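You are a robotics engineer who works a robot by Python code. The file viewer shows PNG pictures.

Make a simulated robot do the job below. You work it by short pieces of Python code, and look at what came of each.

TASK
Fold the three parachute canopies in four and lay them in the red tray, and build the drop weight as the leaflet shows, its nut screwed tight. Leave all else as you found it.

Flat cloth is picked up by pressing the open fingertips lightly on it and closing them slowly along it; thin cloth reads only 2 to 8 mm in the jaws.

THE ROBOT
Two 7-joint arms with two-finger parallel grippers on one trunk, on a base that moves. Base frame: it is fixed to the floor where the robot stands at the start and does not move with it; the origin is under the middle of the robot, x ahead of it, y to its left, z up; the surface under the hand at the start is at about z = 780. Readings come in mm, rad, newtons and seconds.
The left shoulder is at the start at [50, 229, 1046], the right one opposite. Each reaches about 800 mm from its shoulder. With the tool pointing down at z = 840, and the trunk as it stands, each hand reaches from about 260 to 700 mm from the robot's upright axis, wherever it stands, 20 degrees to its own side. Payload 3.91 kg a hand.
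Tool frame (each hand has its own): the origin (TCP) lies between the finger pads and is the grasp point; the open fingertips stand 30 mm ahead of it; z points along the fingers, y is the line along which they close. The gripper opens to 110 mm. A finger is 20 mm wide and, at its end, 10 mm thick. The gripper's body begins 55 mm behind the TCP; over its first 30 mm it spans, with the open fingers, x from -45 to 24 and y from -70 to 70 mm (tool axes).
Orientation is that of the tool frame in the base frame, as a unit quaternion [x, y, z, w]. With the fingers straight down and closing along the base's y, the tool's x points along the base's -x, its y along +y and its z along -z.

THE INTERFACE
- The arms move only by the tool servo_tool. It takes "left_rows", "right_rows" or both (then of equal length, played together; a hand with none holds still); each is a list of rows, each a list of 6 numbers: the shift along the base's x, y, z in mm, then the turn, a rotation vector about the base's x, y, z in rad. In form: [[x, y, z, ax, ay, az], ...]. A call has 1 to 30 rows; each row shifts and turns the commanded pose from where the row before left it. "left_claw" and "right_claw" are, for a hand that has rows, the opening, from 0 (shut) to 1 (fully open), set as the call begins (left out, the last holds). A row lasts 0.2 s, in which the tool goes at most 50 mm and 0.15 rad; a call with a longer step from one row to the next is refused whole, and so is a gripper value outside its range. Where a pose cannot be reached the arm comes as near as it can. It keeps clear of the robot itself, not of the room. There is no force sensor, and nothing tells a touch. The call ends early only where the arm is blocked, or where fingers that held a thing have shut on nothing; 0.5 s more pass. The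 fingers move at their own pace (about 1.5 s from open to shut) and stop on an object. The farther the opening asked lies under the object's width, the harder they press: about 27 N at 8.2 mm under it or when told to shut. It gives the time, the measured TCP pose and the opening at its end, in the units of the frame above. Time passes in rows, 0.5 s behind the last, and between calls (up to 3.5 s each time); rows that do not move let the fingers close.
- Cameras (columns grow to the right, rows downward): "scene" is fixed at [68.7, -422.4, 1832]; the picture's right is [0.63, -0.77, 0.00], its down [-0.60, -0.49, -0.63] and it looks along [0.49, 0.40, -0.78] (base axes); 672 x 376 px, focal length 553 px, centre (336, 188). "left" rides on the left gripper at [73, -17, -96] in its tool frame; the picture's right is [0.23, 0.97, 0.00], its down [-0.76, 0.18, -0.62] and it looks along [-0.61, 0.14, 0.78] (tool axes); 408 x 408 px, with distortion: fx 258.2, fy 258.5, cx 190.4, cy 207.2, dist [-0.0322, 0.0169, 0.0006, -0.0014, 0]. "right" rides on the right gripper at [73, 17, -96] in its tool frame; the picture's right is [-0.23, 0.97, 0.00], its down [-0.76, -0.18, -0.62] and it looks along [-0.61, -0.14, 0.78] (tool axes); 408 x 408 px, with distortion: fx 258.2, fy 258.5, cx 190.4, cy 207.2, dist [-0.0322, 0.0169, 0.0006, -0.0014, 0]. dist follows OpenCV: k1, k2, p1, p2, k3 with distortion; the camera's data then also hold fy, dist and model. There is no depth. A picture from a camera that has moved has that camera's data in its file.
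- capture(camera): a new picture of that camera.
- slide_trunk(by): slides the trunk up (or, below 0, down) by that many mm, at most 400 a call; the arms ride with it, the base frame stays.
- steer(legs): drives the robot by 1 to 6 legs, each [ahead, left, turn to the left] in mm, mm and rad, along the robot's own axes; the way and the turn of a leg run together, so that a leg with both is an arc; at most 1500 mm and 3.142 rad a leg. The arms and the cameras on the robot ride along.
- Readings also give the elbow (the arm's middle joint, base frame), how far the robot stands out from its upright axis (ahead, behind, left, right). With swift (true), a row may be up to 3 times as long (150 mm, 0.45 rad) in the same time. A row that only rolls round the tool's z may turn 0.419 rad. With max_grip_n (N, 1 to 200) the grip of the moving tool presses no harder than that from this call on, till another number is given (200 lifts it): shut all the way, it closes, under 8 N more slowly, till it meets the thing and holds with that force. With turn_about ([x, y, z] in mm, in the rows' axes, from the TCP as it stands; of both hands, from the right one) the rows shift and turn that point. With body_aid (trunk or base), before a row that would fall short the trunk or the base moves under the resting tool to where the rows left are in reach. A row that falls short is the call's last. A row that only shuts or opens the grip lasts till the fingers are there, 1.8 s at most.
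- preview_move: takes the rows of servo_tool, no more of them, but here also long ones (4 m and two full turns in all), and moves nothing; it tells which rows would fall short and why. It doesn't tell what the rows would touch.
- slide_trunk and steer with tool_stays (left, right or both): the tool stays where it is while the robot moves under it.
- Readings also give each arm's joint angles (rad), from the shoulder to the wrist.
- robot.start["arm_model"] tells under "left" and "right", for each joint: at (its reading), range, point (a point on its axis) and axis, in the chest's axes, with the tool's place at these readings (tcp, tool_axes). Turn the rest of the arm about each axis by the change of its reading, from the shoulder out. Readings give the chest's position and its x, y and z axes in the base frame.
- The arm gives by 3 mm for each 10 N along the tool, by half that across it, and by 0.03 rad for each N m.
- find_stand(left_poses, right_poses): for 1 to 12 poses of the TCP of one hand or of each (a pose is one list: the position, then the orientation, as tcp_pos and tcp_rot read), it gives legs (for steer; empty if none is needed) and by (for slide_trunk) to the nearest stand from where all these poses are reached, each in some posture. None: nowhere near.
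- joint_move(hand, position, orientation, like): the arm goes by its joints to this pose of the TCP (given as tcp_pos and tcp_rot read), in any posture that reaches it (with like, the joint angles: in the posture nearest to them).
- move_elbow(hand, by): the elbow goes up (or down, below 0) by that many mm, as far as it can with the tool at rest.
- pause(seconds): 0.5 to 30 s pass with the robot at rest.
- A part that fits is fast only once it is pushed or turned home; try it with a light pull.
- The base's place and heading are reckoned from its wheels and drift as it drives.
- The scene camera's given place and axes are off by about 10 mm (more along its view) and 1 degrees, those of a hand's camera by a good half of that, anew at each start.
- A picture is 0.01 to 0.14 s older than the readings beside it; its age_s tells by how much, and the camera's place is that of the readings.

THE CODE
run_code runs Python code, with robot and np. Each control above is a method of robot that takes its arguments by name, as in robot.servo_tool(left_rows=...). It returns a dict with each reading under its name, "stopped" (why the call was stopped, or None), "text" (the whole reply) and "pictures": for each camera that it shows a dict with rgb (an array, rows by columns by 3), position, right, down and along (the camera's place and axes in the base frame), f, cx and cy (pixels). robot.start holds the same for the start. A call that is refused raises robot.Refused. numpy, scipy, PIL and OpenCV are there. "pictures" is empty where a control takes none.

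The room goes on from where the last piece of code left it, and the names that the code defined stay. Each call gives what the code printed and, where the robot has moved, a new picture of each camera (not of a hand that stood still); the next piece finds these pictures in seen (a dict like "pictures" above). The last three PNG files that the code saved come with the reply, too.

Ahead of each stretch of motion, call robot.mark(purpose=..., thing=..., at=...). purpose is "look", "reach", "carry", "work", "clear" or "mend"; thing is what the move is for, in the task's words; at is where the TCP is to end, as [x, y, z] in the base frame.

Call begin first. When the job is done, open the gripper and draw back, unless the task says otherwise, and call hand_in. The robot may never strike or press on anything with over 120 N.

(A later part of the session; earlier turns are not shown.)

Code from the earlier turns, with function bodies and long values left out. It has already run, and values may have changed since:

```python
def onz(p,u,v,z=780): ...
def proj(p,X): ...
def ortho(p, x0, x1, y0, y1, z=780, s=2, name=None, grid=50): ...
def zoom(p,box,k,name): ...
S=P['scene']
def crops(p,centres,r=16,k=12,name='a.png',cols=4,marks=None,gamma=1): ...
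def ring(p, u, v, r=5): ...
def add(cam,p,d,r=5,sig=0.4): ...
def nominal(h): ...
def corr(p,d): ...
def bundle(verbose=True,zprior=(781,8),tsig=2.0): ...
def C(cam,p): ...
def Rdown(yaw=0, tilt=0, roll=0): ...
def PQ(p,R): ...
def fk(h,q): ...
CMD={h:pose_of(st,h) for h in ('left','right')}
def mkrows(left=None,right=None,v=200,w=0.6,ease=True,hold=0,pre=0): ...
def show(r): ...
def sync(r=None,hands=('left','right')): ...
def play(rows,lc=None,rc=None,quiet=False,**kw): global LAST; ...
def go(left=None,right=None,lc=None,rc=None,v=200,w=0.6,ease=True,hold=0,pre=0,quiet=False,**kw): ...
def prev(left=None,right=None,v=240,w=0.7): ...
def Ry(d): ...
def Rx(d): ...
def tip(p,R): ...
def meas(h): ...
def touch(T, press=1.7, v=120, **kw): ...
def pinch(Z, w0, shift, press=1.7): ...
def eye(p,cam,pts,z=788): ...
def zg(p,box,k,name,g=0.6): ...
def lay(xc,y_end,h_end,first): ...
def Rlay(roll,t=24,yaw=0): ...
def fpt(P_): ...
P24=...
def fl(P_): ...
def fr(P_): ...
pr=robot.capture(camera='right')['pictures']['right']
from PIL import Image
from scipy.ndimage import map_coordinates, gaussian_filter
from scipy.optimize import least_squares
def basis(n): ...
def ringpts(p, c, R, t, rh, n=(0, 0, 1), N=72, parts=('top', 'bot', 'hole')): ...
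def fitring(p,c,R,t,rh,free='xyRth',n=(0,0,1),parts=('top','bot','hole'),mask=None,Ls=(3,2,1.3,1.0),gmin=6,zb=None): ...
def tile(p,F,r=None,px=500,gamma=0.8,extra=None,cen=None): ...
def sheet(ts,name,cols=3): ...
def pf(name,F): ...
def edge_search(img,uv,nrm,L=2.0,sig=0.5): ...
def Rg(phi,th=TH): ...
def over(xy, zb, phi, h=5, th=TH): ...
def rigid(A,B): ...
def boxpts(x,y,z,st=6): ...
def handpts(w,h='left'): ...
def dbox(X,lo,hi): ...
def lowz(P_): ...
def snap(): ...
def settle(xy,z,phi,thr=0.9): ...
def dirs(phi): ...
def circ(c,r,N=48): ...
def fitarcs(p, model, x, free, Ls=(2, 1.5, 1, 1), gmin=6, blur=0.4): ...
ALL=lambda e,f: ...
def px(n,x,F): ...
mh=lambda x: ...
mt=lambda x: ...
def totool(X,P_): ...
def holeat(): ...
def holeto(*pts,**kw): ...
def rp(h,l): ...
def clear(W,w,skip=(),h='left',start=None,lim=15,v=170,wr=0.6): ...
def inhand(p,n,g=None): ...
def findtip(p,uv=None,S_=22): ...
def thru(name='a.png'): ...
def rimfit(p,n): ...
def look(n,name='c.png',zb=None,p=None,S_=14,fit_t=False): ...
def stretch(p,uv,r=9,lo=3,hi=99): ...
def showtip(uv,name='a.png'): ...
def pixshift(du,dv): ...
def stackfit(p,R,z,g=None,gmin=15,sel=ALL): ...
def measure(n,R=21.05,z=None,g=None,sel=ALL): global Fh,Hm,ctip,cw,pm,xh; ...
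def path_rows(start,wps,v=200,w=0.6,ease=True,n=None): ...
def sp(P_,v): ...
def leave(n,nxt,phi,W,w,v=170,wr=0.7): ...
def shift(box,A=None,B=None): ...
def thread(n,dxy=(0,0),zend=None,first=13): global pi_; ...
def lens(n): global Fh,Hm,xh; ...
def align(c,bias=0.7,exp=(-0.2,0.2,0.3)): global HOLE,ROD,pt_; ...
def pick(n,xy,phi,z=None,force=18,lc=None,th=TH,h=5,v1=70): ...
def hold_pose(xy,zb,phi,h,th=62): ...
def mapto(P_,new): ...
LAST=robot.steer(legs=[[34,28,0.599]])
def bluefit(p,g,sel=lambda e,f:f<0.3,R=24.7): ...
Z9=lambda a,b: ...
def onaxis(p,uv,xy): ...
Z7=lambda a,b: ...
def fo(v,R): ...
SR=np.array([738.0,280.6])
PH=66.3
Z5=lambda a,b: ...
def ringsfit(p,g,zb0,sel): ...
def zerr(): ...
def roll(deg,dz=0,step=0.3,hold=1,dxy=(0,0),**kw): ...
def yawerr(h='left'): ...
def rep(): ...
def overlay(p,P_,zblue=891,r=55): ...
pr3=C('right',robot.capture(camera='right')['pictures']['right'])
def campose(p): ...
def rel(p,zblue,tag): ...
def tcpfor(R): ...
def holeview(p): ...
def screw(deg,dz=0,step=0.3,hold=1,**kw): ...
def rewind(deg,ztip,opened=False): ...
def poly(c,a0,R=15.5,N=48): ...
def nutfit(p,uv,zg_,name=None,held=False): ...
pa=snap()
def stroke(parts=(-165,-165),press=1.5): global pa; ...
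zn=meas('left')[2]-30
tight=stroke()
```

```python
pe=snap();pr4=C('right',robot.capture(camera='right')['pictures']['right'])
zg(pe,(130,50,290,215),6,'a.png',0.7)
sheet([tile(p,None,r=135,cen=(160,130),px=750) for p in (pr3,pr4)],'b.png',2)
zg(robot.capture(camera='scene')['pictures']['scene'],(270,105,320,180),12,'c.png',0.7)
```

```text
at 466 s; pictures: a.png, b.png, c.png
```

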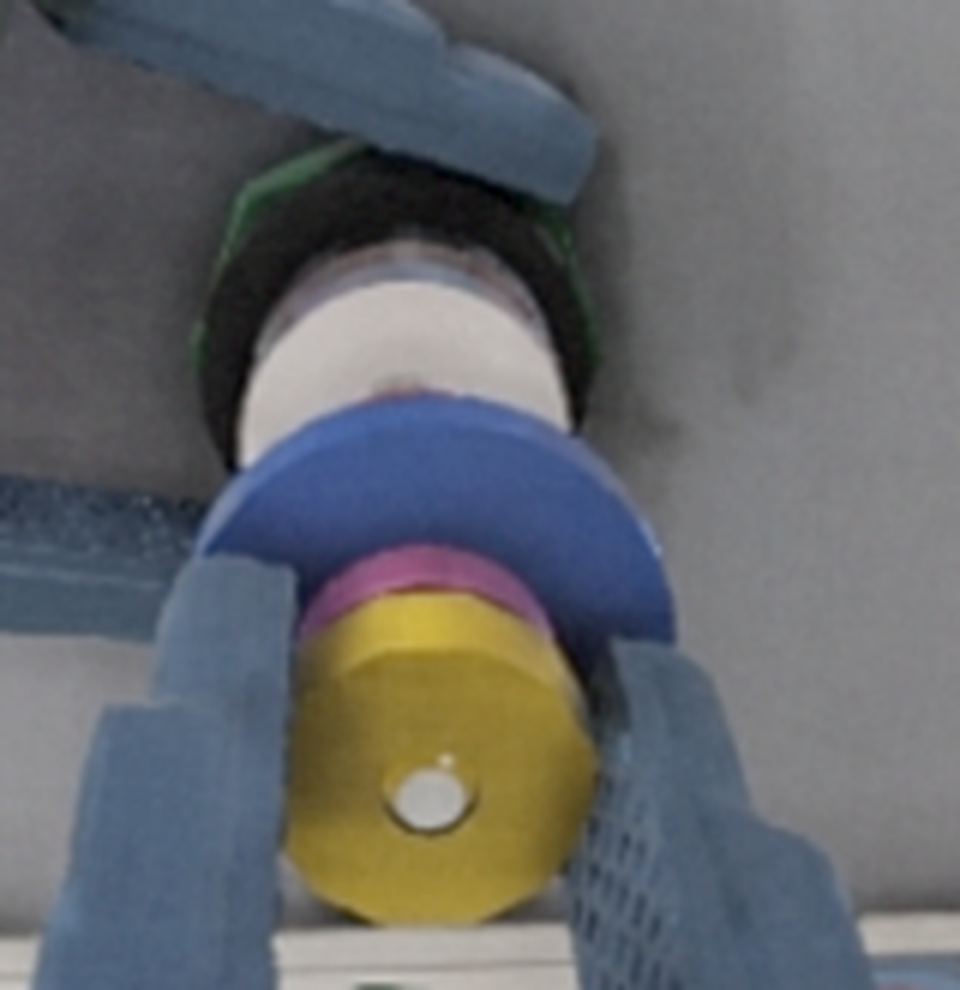

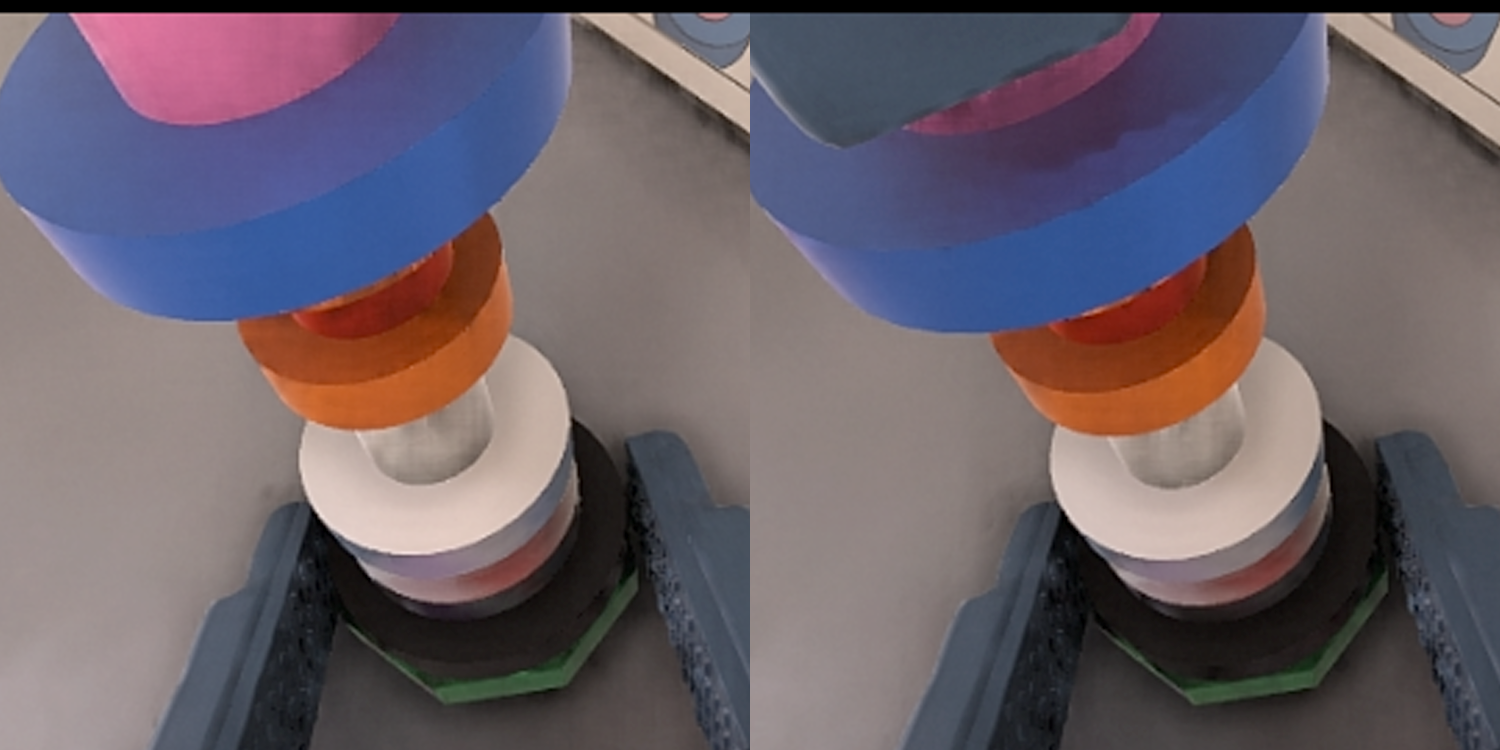

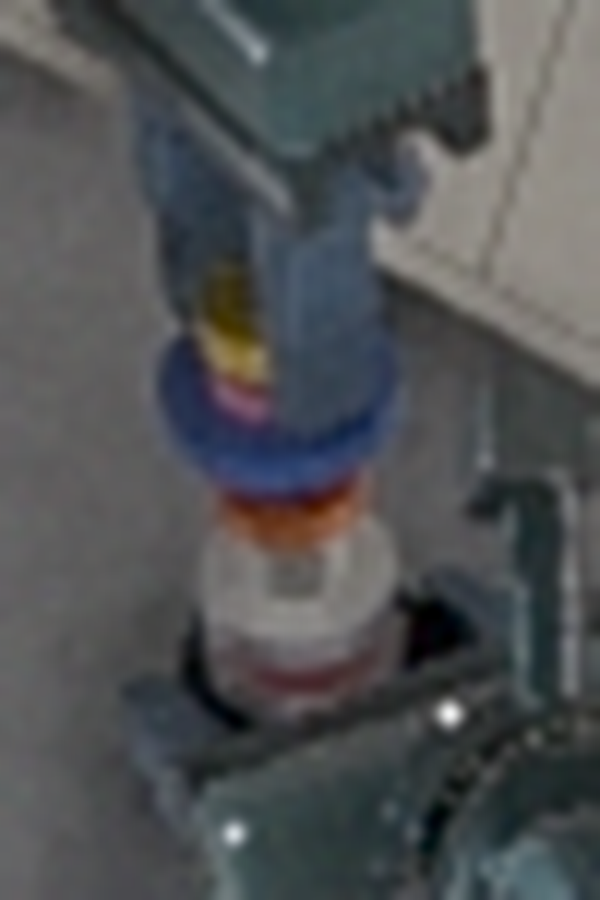

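```python
def corner(p,uv):
    # heading of the nut's corners in the base frame, from its outline
    P_=campose(p);z=P_[0][2]-15.3;c=onz(p,*uv,z);img=gaussian_filter(p['rgb'].astype(float),(0.4,0.4,0))
    for it in range(3):
        X,e=circ(c,14.5,144);u=proj(p,X);tg=proj(p,X+0.1*np.cross([0,0,1],e))-u;tg/=np.linalg.norm(tg,axis=1)[:,None];nr=np.stack([tg[:,1],-tg[:,0]],1)
        d,g,ok=edge_search(img,u,nr,2.5);Q=np.array([onz(p,*q,z) for q in u+d[:,None]*nr]);f=e@P_[1][:,0]
        m=ok&(g>8)&((f<-0.45)|(f>0.75));a=np.arctan2(*(Q-c)[:,[1,0]].T);r=np.linalg.norm((Q-c)[:,:2],axis=1)
        A=np.stack([1+0*a,np.cos(a),np.sin(a),np.cos(12*a),np.sin(12*a)],1)
        k=least_squares(lambda k:(A@k-r)[m],[14.5,0,0,0,0],loss='cauchy',f_scale=0.1).x;c=c+[k[1],k[2],0]
    return round(np.degrees(np.arctan2(k[4],k[3]))/12%30,1),round(np.hypot(k[3],k[4]),2),round(k[0],2),totool(c,P_).round(1).tolist()
print('held',corner(pe,(201.5,181)),'tool x heading',np.degrees(np.arctan2(CMD['left'][1][1,0],CMD['left'][1][0,0]))%30)
zn=meas('left')[2]-30
rewind(75,zn+0.3)
pf0=snap();print('free',corner(pf0,(202,178)),'tool x heading',np.degrees(np.arctan2(CMD['left'][1][1,0],CMD['left'][1][0,0]))%30)
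sheet([tile(pf0,None,r=50,cen=(202,165),px=800,gamma=0.65)],'a.png',1)
zg(robot.capture(camera='scene')['pictures']['scene'],(270,105,320,180),12,'c.png',0.7)
```

```text
held (np.float64(13.7), np.float64(0.16), np.float64(14.5), [-1.9, 0.2, 15.3]) tool x heading 14.000000000000142
t 467.9 L tcp [734.2 280.  930.7] err [-0.   0.9  1.2] rot err [0.0017, 0.001, 0.0085] w 42.0 j7 -1.552 | R err [-0.   0.5 -0.1] [-0.0033, 0.0007, 0.0016] w 60.0
free (np.float64(15.7), np.float64(0.19), np.float64(14.31), [0.1, 0.3, 15.3]) tool x heading 29.000000000000142
at 468 s; pictures: scene, left, a.png, c.png
```

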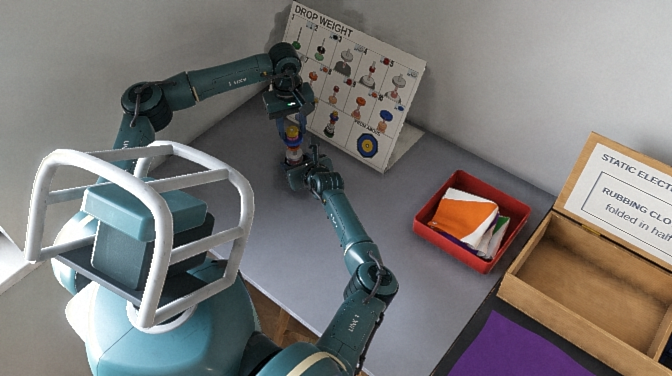

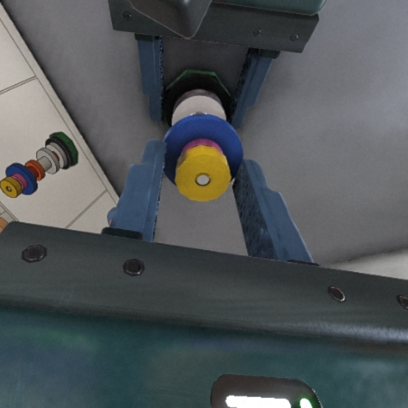

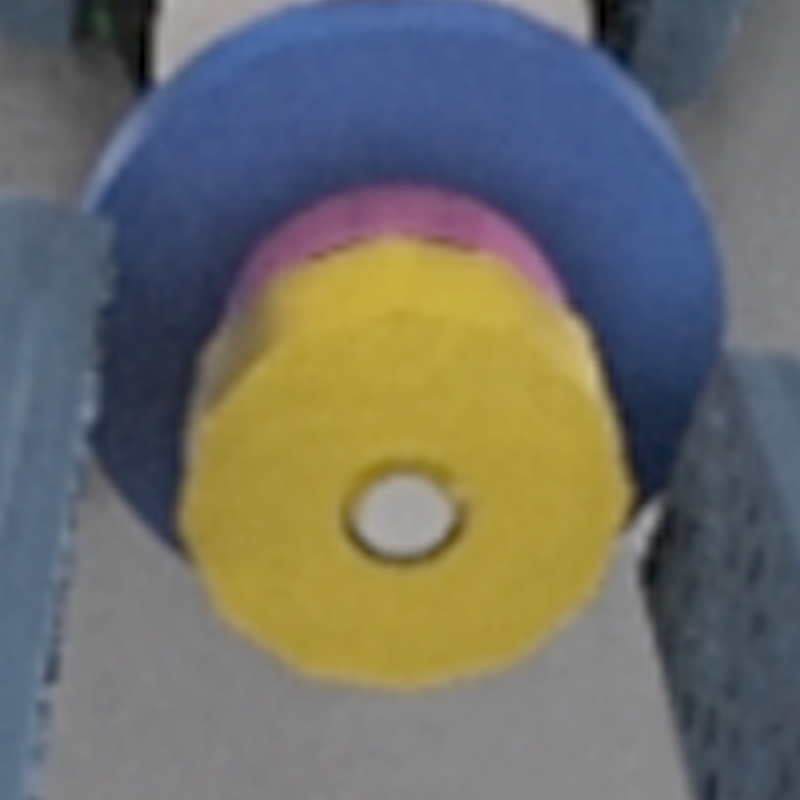

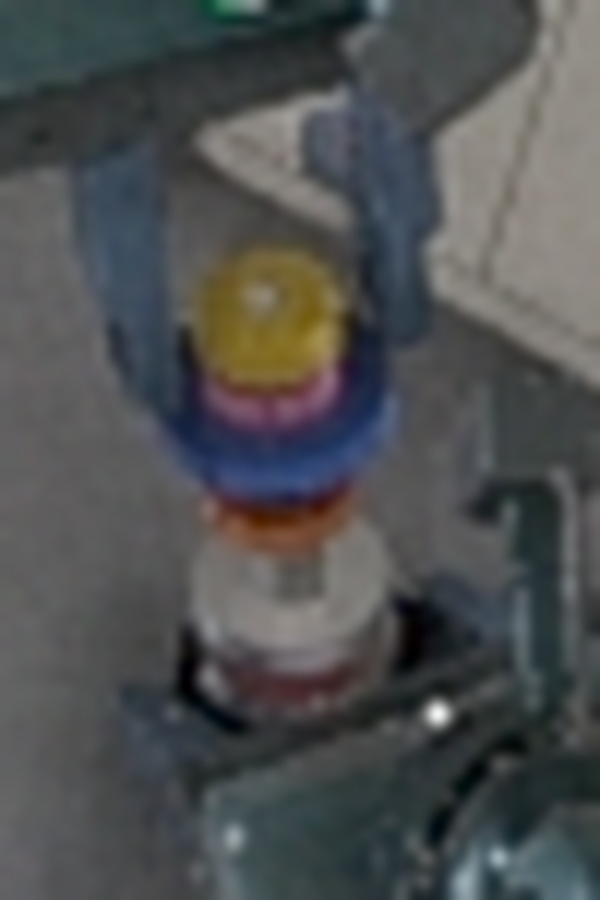

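```python
robot.mark(purpose='work',thing='screw the nut tight',at=meas('left').round().tolist())
play({'left':[[0.]*6]},lc=0,quiet=True);rep()
AX=CMD['left'][0][:2]+[0.1,0.5]
screw(-25,dz=-1.0,step=0.09,hold=1)
pf1=snap();print('held',corner(pf1,(202,178)))
sheet([tile(p,None,r=50,cen=(202,165),px=700,gamma=0.65) for p in (pf0,pf1)],'a.png',2)
```

```text
t 468.7 L tcp [734.1 280.  930.5] err [-0.1  0.9  1. ] rot err [0.0017, 0.001, 0.0076] w 28.9 j7 -1.553 | R err [ 0.2  0.2 -0.1] [-0.0033, 0.0007, 0.0016] w 60.0
t 470.4 L tcp [734.1 279.9 929.9] err [-0.1  0.8  1.4] rot err [0.0025, -0.0013, 0.0267] w 27.0 j7 -1.97 | R err [ 0.9  0.7 -0.4] [-0.0025, 0.0001, -0.0173] w 60.0
held (np.float64(13.9), np.float64(0.15), np.float64(15.87), [0.5, -0.7, 15.3])
at 470 s; pictures: scene, left, a.png
```

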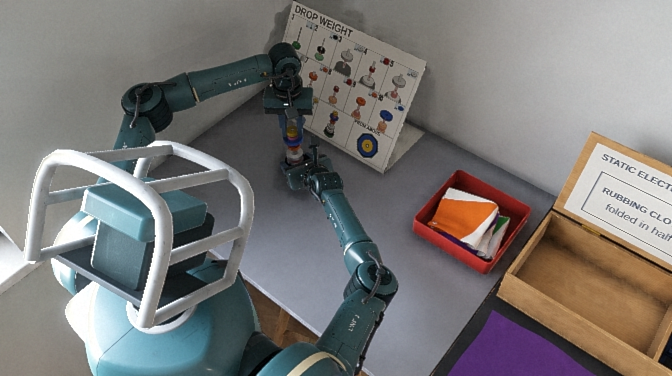

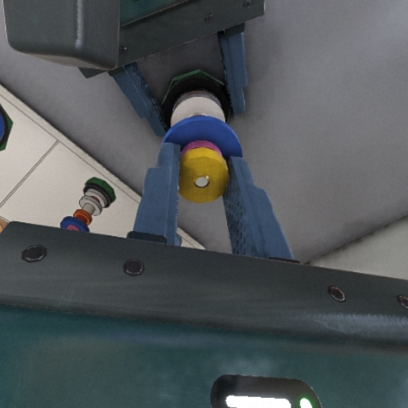

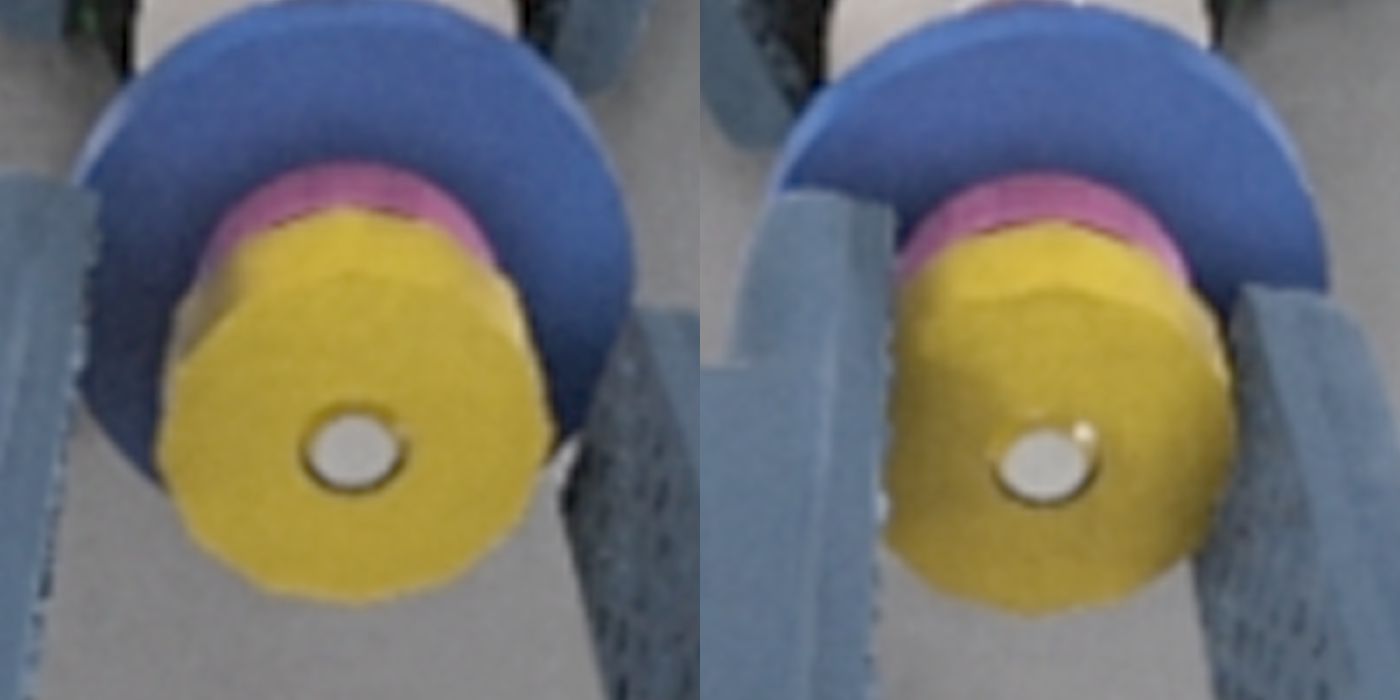

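```python
robot.mark(purpose='clear',thing='drop weight',at=[600,290,1010])
play({'left':[[0.]*6]},lc=56,quiet=True)
play({'right':[[0.]*6]},rc=86,quiet=True);rep()
p,R=CMD['left']
WL=[(p+[0,0,22],R,50),(p+[-10,0,60],R,90),((620,280,1020),Rdown(25))]
WR=[sp(over(SR,792,PH,22,62),50),sp(over(SR,815,PH,62,62),90),over(SR,885,PH,150,66)]
r=prev(WL,WR,v=150,w=0.5);assert 'every row' in r['text']
go(WL,WR,v=150,w=0.5,hold=1)
```

```text
t 472.0 L tcp [734.  280.1 929.1] err [-0.2  1.   0.6] rot err [0.0025, -0.0013, 0.0077] w 56.1 j7 -1.988 | R err [-0.   0.3 -0.1] [-0.0019, 0.0017, 0.0025] w 86.0
every row is in reach
t=474.7 
 L tcp [ 619.5  280.5 1020.4] err [-0.5  0.5  0.4] rot 0.006 w 56.1 elbow [ 409.  476. 1123.] q [1.95, 0.91, -1.56, 1.68, -1.3, 1.85, -1.88]
 R tcp [668.2 122.5 906.3] err [-0.1  0.6 -0. ] rot 0.004 w 86.0 elbow [ 492. -316.  953.] q [1.23, 0.4, -1.35, 1.73, -2.08, 0.56, 0.22] 
 base [163.5, 14.6, -0.006] out [560.0, 300.0, 520.0, 390.0] chest z 1046.4
at 475 s; pictures: scene, right, left
```

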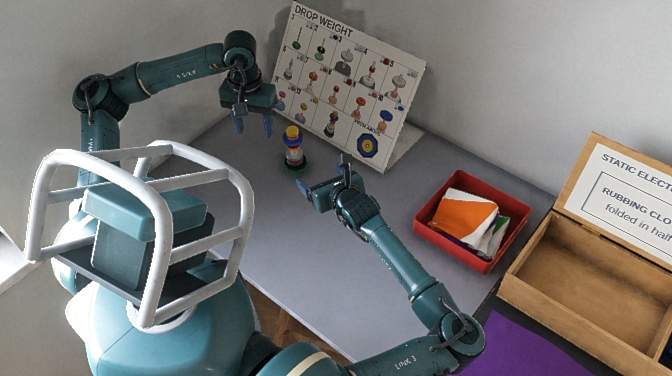

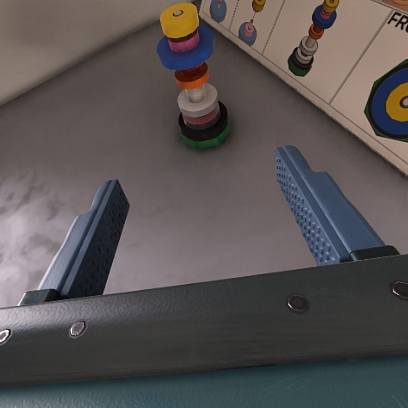

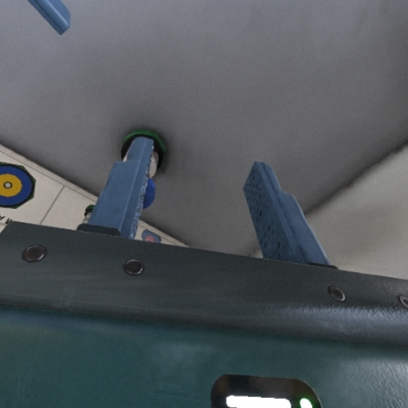

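```python
rF=C('right',seen['right']);sF=seen['scene']
zg(rF,(140,0,350,160),6,'a.png',0.7)
zoom(sF,(400,155,545,285),8,'b.png')
d=np.abs(gaussian_filter(sF['rgb'].astype(float),(0.7,0.7,0))-gaussian_filter(S['rgb'].astype(float),(0.7,0.7,0))).max(2)
Image.fromarray(np.vstack([S['rgb'],sF['rgb'],np.repeat(np.clip(d*4,0,255).astype(np.uint8)[...,None],3,2)])).resize((1008,1692)).save('c.png')
print('leaflet',shift((350,70,410,150),B=sF),'tray',shift((480,175,540,235),B=sF),'box',shift((540,140,660,300),B=sF))
```

```text
leaflet [0.1 0.1] tray [ 0.4 -0.2] box [-0.  0.]
at 475 s; pictures: a.png, b.png, c.png
```

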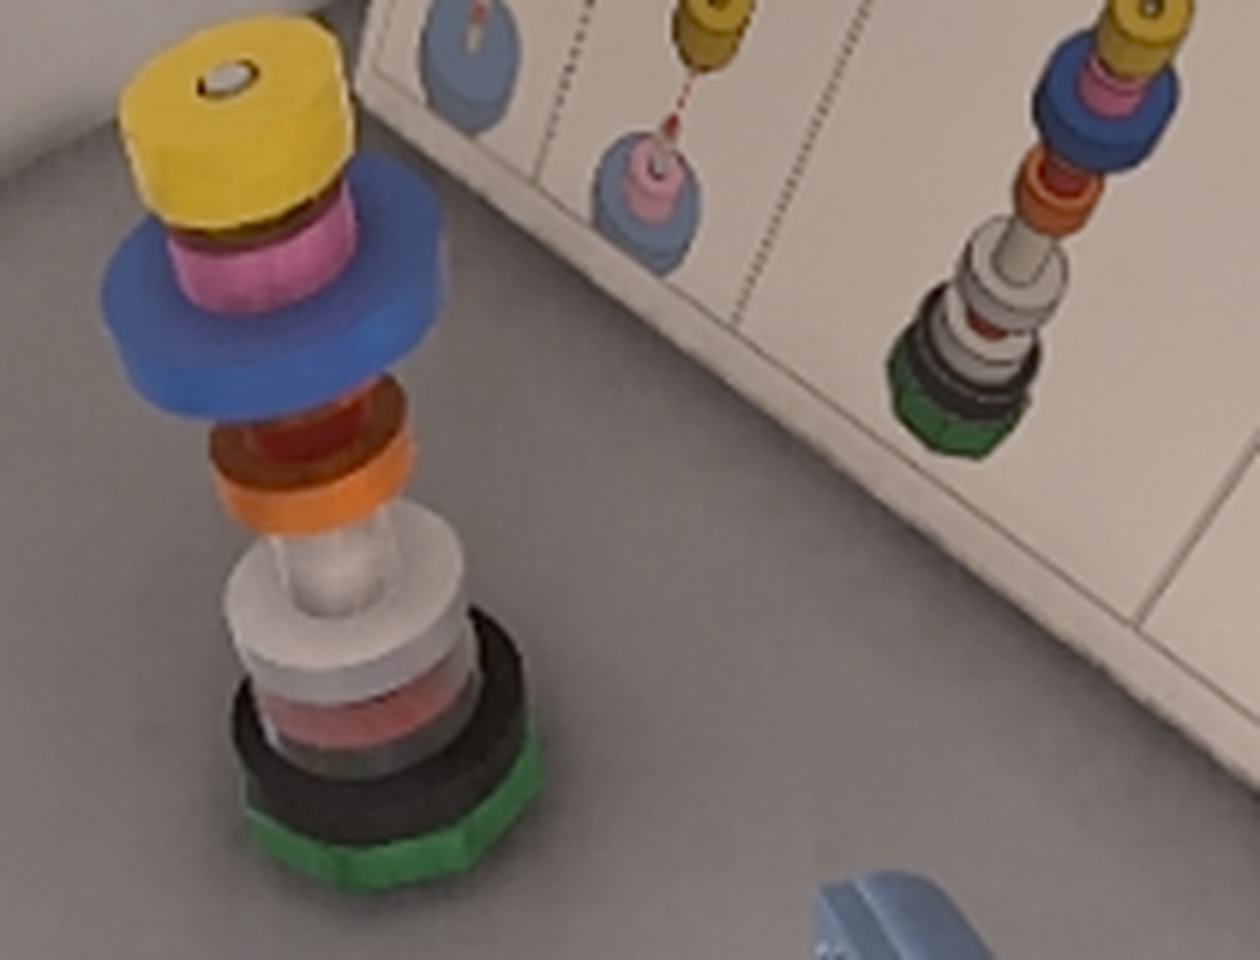

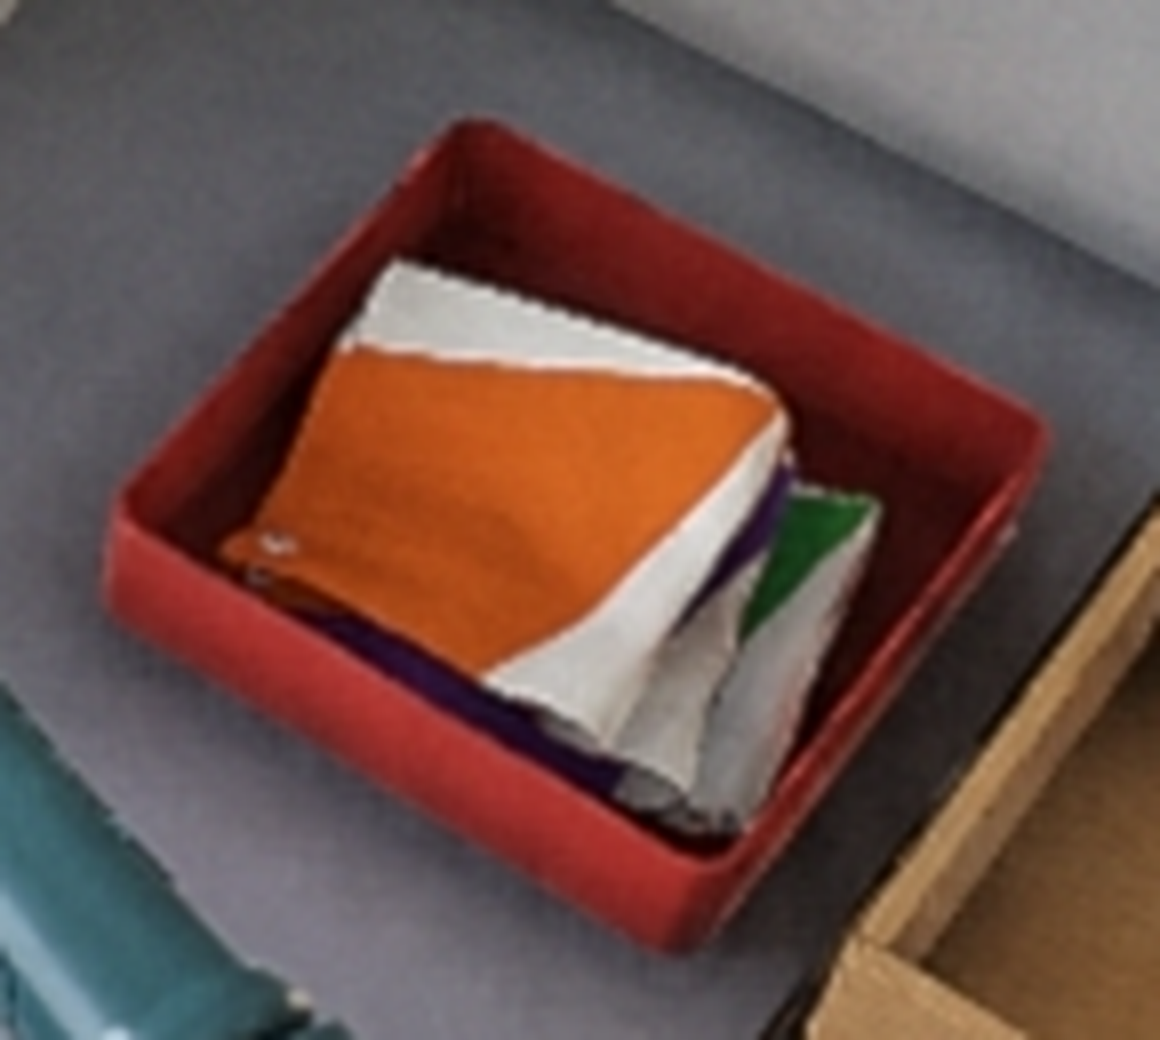

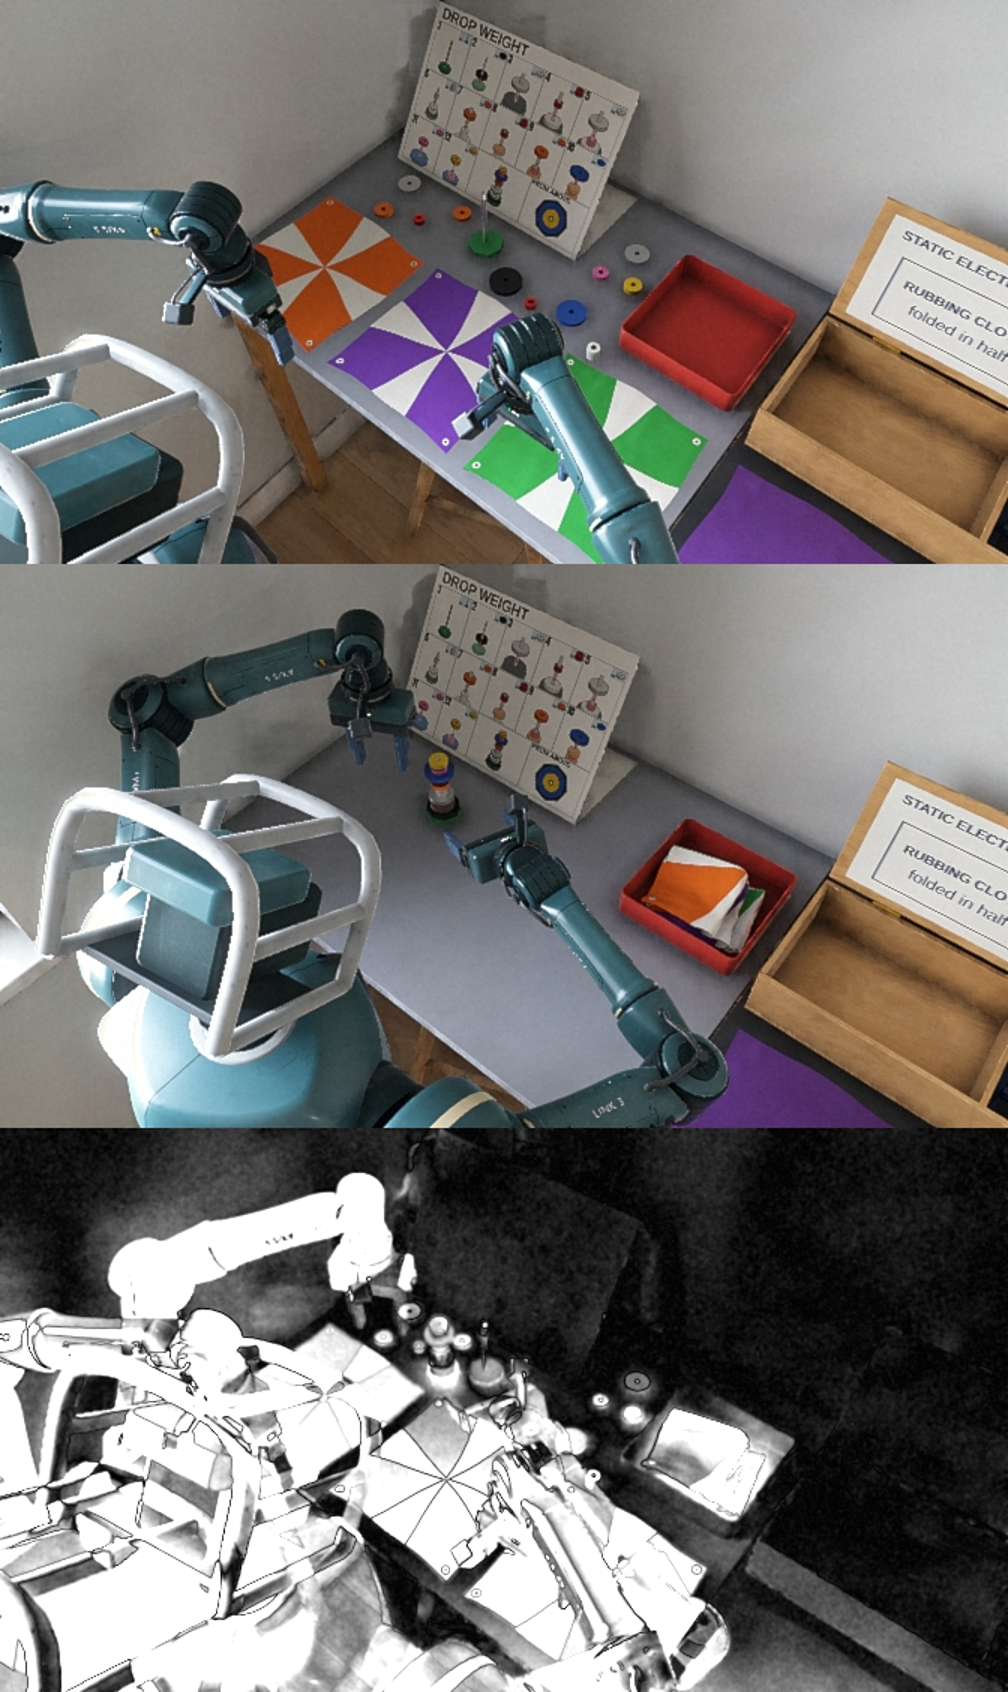

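```python
import linecache
ks=[k for k in linecache.cache if k.startswith('code')];ks.sort(key=lambda k:int(k[4:]) if k[4:].isdigit() else 0)
print(len(ks),ks[:3],ks[-3:])
pics={k:v for k,v in globals().items() if isinstance(v,dict) and 'rgb' in v}
print({k:np.round(v['position']).tolist() for k,v in pics.items()})
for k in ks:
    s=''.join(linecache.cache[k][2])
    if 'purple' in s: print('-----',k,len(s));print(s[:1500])
```

```text
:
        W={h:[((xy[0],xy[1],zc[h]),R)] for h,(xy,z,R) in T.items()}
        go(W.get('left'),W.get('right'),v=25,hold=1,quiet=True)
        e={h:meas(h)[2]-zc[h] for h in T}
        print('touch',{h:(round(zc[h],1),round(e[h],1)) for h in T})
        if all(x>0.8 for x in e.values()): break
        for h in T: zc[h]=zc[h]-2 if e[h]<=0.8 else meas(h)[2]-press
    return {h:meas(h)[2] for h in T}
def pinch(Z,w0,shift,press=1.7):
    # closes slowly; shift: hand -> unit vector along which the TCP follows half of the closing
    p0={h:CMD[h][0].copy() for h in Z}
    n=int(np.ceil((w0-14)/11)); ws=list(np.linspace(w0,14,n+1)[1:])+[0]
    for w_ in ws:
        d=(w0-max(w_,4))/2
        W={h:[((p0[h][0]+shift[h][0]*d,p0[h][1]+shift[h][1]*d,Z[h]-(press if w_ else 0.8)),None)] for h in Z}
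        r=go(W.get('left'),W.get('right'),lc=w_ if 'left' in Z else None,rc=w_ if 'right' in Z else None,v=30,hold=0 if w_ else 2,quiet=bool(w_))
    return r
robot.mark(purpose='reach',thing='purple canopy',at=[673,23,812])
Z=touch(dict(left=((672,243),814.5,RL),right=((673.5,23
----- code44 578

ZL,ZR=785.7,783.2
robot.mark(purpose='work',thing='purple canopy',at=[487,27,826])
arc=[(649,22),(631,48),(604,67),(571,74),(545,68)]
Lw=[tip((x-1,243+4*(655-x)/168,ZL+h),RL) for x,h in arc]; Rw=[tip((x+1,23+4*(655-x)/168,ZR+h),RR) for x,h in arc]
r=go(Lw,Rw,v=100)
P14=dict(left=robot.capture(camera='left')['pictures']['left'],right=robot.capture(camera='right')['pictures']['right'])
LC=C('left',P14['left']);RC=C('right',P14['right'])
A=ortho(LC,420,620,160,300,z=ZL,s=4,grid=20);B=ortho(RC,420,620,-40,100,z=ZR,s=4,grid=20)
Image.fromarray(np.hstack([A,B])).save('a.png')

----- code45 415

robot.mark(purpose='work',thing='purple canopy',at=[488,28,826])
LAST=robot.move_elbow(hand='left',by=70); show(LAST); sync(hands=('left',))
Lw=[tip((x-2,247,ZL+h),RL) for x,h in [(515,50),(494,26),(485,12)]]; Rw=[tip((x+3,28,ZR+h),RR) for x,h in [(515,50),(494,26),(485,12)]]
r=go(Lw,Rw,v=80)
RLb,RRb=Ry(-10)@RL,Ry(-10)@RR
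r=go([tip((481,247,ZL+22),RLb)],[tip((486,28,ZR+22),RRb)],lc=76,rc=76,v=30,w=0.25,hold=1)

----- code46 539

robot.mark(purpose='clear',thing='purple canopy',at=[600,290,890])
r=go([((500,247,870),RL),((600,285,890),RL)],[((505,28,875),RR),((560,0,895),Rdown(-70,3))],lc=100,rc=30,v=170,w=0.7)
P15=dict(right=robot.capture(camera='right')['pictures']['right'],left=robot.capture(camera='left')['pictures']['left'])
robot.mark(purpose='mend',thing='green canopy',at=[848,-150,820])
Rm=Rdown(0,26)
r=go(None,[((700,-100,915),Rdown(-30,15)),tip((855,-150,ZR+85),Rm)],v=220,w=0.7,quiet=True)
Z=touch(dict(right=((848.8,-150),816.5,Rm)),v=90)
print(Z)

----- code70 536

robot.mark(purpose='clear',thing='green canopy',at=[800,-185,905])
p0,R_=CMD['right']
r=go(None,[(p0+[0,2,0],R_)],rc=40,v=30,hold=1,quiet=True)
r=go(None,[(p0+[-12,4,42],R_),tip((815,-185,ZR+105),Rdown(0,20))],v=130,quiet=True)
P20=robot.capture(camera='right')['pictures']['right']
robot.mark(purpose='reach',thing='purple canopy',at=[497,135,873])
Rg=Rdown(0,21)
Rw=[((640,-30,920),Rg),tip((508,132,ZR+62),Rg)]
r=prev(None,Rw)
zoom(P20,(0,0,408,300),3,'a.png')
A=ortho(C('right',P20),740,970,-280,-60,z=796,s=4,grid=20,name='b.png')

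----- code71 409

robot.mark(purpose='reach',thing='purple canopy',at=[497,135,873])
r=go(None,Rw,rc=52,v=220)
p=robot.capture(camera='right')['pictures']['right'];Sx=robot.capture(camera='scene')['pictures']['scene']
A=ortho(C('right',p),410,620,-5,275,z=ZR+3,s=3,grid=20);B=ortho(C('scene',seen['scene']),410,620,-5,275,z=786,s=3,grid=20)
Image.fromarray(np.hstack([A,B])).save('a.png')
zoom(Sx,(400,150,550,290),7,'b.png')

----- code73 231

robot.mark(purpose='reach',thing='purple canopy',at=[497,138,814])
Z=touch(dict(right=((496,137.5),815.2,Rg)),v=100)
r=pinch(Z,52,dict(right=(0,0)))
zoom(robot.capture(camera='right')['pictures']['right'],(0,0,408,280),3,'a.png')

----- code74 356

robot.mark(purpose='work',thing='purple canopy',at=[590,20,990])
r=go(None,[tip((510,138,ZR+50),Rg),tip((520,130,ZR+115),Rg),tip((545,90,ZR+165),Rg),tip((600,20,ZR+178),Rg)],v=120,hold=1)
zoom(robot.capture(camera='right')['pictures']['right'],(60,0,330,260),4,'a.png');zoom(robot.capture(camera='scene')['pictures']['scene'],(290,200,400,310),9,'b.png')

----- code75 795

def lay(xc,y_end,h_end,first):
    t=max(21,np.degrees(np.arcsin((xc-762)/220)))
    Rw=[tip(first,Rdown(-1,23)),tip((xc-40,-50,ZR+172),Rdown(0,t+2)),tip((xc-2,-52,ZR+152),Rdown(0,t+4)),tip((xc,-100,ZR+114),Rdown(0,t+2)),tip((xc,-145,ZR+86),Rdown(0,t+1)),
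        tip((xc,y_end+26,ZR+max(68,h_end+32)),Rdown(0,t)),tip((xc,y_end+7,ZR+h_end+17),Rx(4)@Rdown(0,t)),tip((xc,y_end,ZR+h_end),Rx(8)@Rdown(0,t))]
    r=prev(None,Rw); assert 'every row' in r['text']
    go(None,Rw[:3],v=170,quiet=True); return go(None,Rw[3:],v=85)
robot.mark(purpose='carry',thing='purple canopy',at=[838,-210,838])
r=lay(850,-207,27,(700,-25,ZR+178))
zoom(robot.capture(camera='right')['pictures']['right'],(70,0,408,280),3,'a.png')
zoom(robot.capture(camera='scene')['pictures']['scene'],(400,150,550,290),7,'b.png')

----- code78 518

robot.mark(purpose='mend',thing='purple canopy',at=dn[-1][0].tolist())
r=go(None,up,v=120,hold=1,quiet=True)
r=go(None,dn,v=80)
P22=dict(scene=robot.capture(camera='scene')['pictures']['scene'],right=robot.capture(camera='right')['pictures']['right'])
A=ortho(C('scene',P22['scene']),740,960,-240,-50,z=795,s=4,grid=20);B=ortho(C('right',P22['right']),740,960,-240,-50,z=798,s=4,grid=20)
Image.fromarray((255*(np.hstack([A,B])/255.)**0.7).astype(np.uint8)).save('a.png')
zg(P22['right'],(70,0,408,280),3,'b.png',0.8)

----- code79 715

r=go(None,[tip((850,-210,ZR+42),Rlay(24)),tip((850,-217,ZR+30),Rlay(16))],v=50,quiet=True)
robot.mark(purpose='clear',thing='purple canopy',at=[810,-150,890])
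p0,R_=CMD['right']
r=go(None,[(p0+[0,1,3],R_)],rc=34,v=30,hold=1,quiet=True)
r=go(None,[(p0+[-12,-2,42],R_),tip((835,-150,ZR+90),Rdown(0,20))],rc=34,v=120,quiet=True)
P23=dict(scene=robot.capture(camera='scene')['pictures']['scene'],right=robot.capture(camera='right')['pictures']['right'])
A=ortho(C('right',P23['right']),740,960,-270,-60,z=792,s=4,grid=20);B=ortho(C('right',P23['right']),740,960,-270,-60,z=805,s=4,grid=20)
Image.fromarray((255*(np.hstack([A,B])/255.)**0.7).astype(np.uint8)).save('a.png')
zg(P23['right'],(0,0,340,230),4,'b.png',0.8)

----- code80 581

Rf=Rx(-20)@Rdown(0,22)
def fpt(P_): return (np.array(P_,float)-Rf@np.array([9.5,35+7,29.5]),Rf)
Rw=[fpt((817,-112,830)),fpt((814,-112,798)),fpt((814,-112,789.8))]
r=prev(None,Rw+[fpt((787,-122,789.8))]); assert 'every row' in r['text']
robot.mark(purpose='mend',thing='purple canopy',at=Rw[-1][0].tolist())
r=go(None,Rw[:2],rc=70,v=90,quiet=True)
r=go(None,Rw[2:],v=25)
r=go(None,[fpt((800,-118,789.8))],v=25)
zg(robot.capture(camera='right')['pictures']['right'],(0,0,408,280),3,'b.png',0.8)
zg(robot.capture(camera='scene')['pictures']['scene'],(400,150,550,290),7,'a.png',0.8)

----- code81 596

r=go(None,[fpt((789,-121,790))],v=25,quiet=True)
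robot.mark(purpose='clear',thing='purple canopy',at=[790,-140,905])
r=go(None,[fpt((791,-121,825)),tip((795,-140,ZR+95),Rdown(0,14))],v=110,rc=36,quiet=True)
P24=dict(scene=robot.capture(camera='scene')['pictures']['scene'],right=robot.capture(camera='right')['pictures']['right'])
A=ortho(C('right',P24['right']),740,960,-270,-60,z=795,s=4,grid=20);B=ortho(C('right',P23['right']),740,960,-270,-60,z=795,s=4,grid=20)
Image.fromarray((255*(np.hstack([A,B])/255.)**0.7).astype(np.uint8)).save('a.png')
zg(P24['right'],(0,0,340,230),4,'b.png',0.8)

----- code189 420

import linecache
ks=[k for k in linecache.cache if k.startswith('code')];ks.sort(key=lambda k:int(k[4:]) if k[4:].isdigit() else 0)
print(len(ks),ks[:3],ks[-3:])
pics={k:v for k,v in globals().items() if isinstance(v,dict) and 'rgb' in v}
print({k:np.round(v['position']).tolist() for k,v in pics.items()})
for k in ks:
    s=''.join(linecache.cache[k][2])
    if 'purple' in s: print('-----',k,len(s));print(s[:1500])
at 475 s; pictures: none, as the robot has not moved
```

```python
p=C('right',P24['right'])
A=ortho(p,740,960,-270,-60,z=795,s=5,grid=20)
Image.fromarray((255*(A/255.)**0.7).astype(np.uint8)).save('a.png')
zg(p,(0,0,340,230),4,'b.png',0.8)
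A=ortho(C('right',pr),740,960,-270,-60,z=800,s=5,grid=20)
Image.fromarray((255*(A/255.)**0.7).astype(np.uint8)).save('c.png')
```

```text
at 475 s; pictures: a.png, b.png, c.png
```

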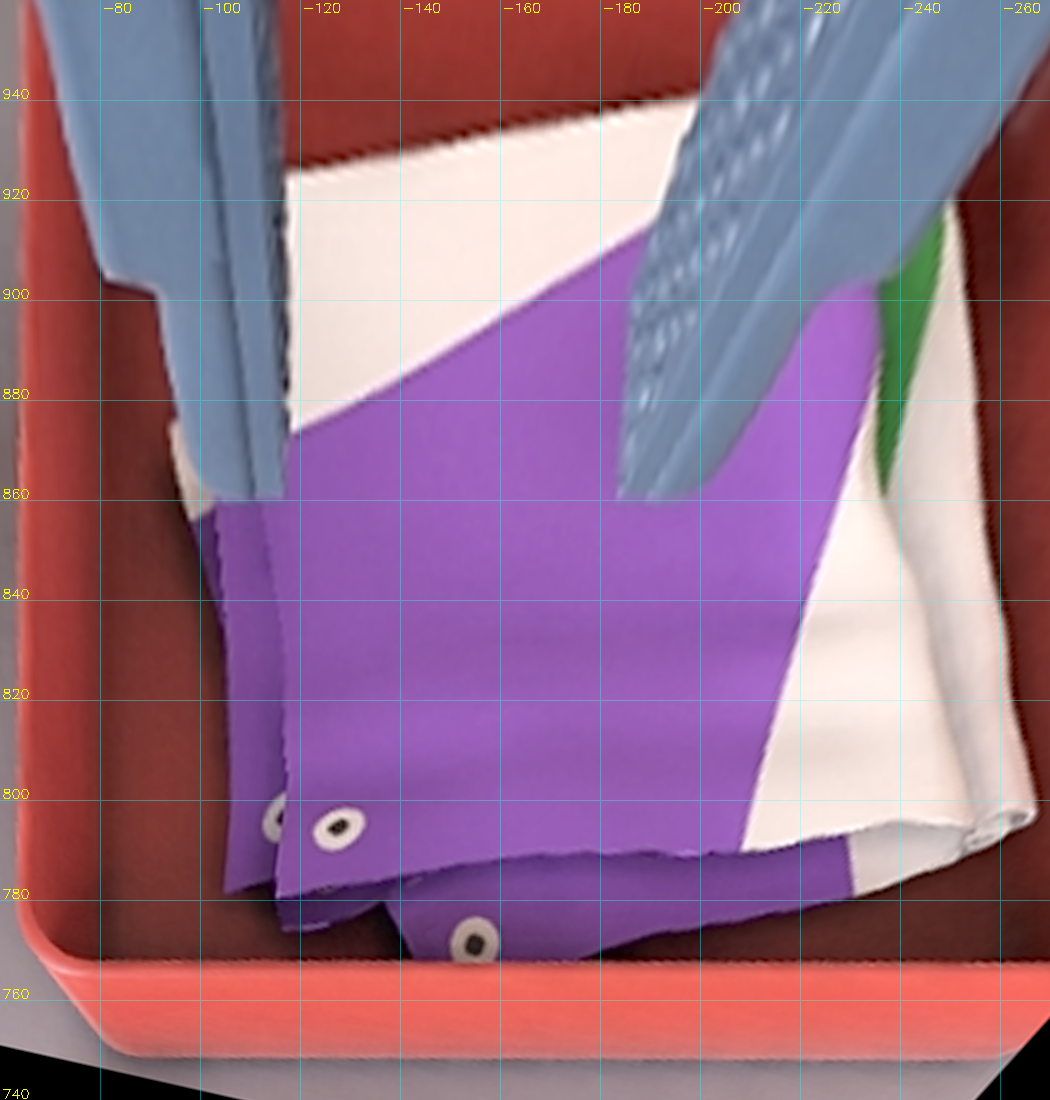

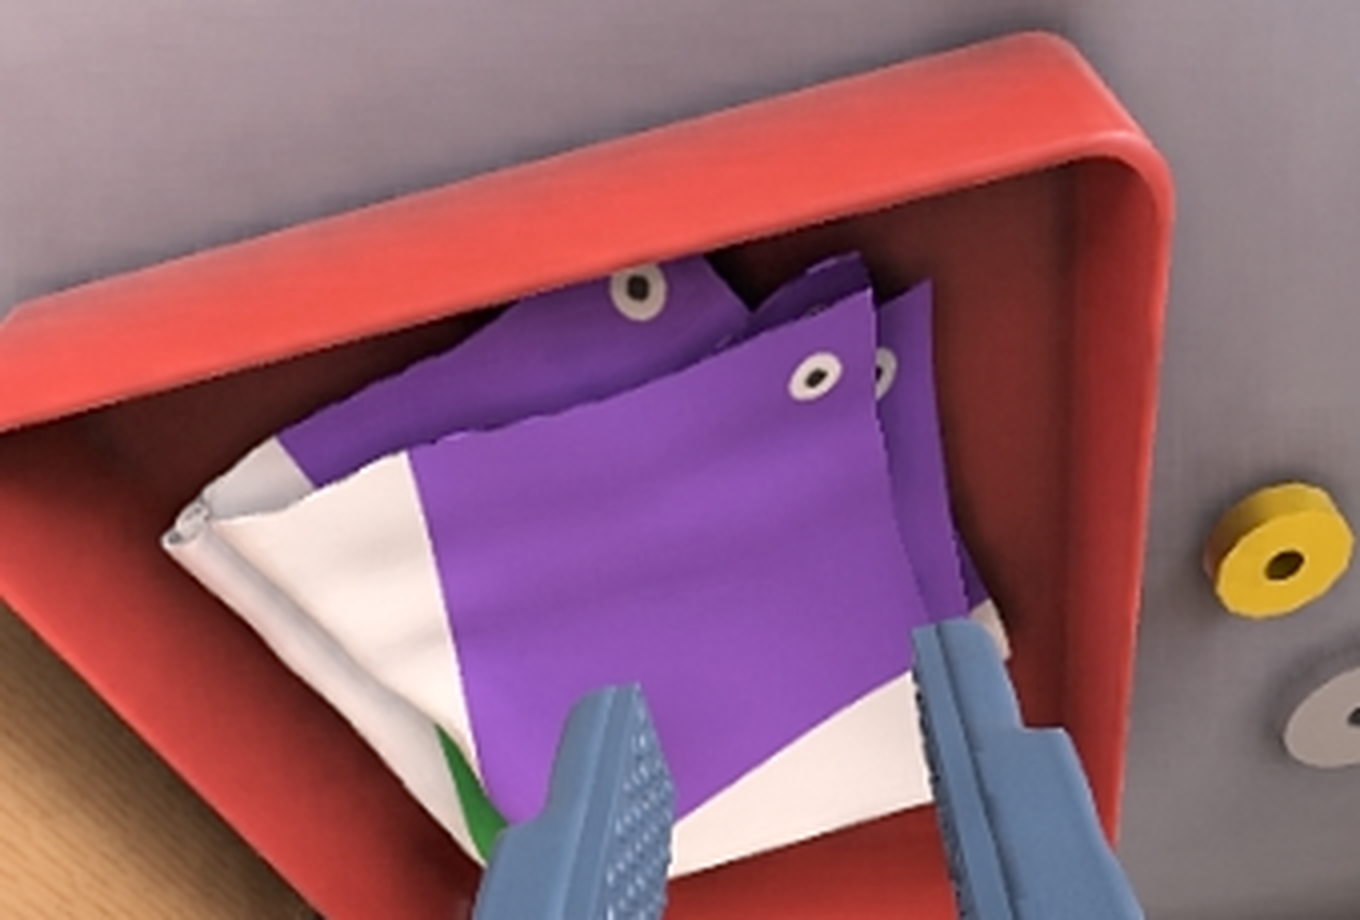

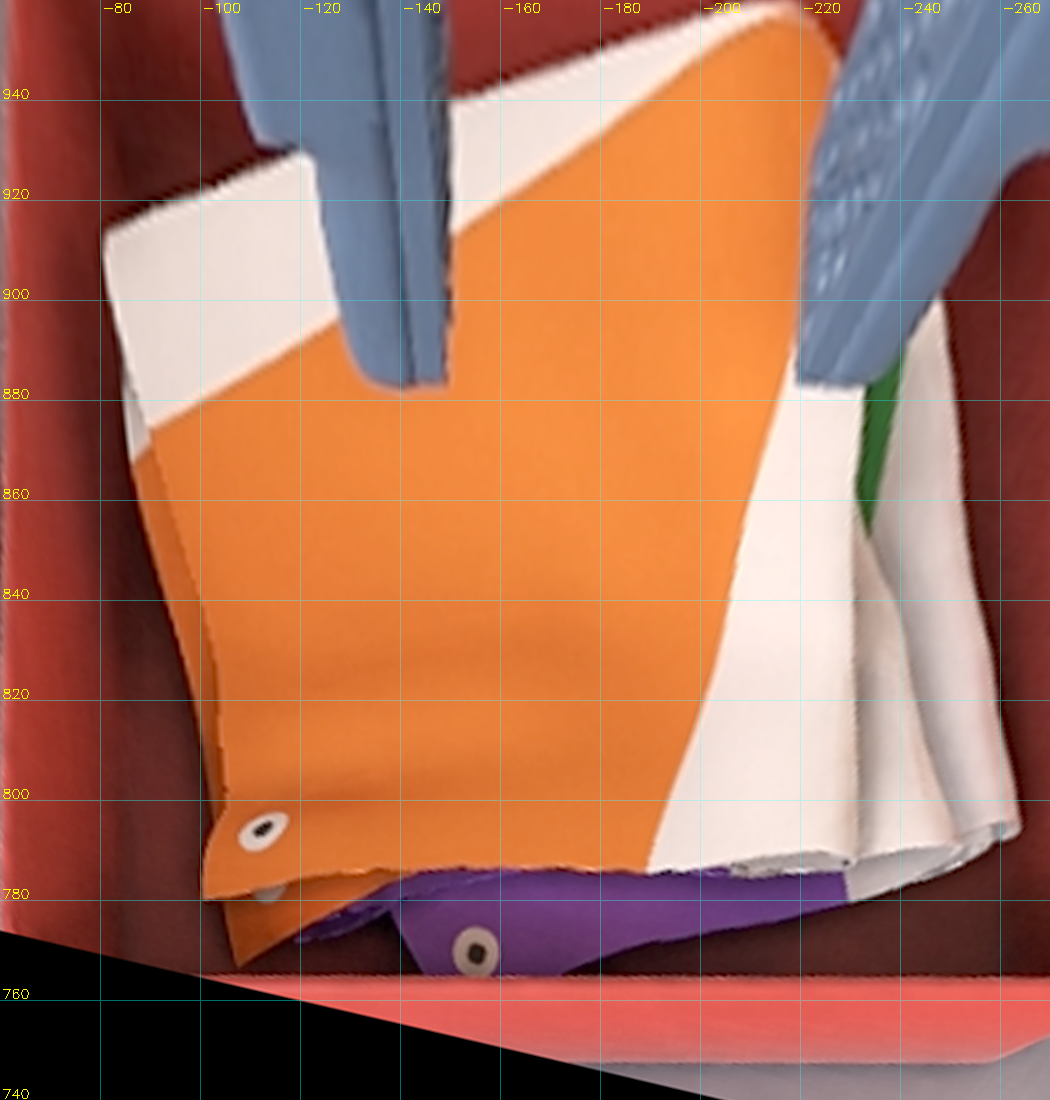

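Request:
hand_in()

```text
Handed in.
```

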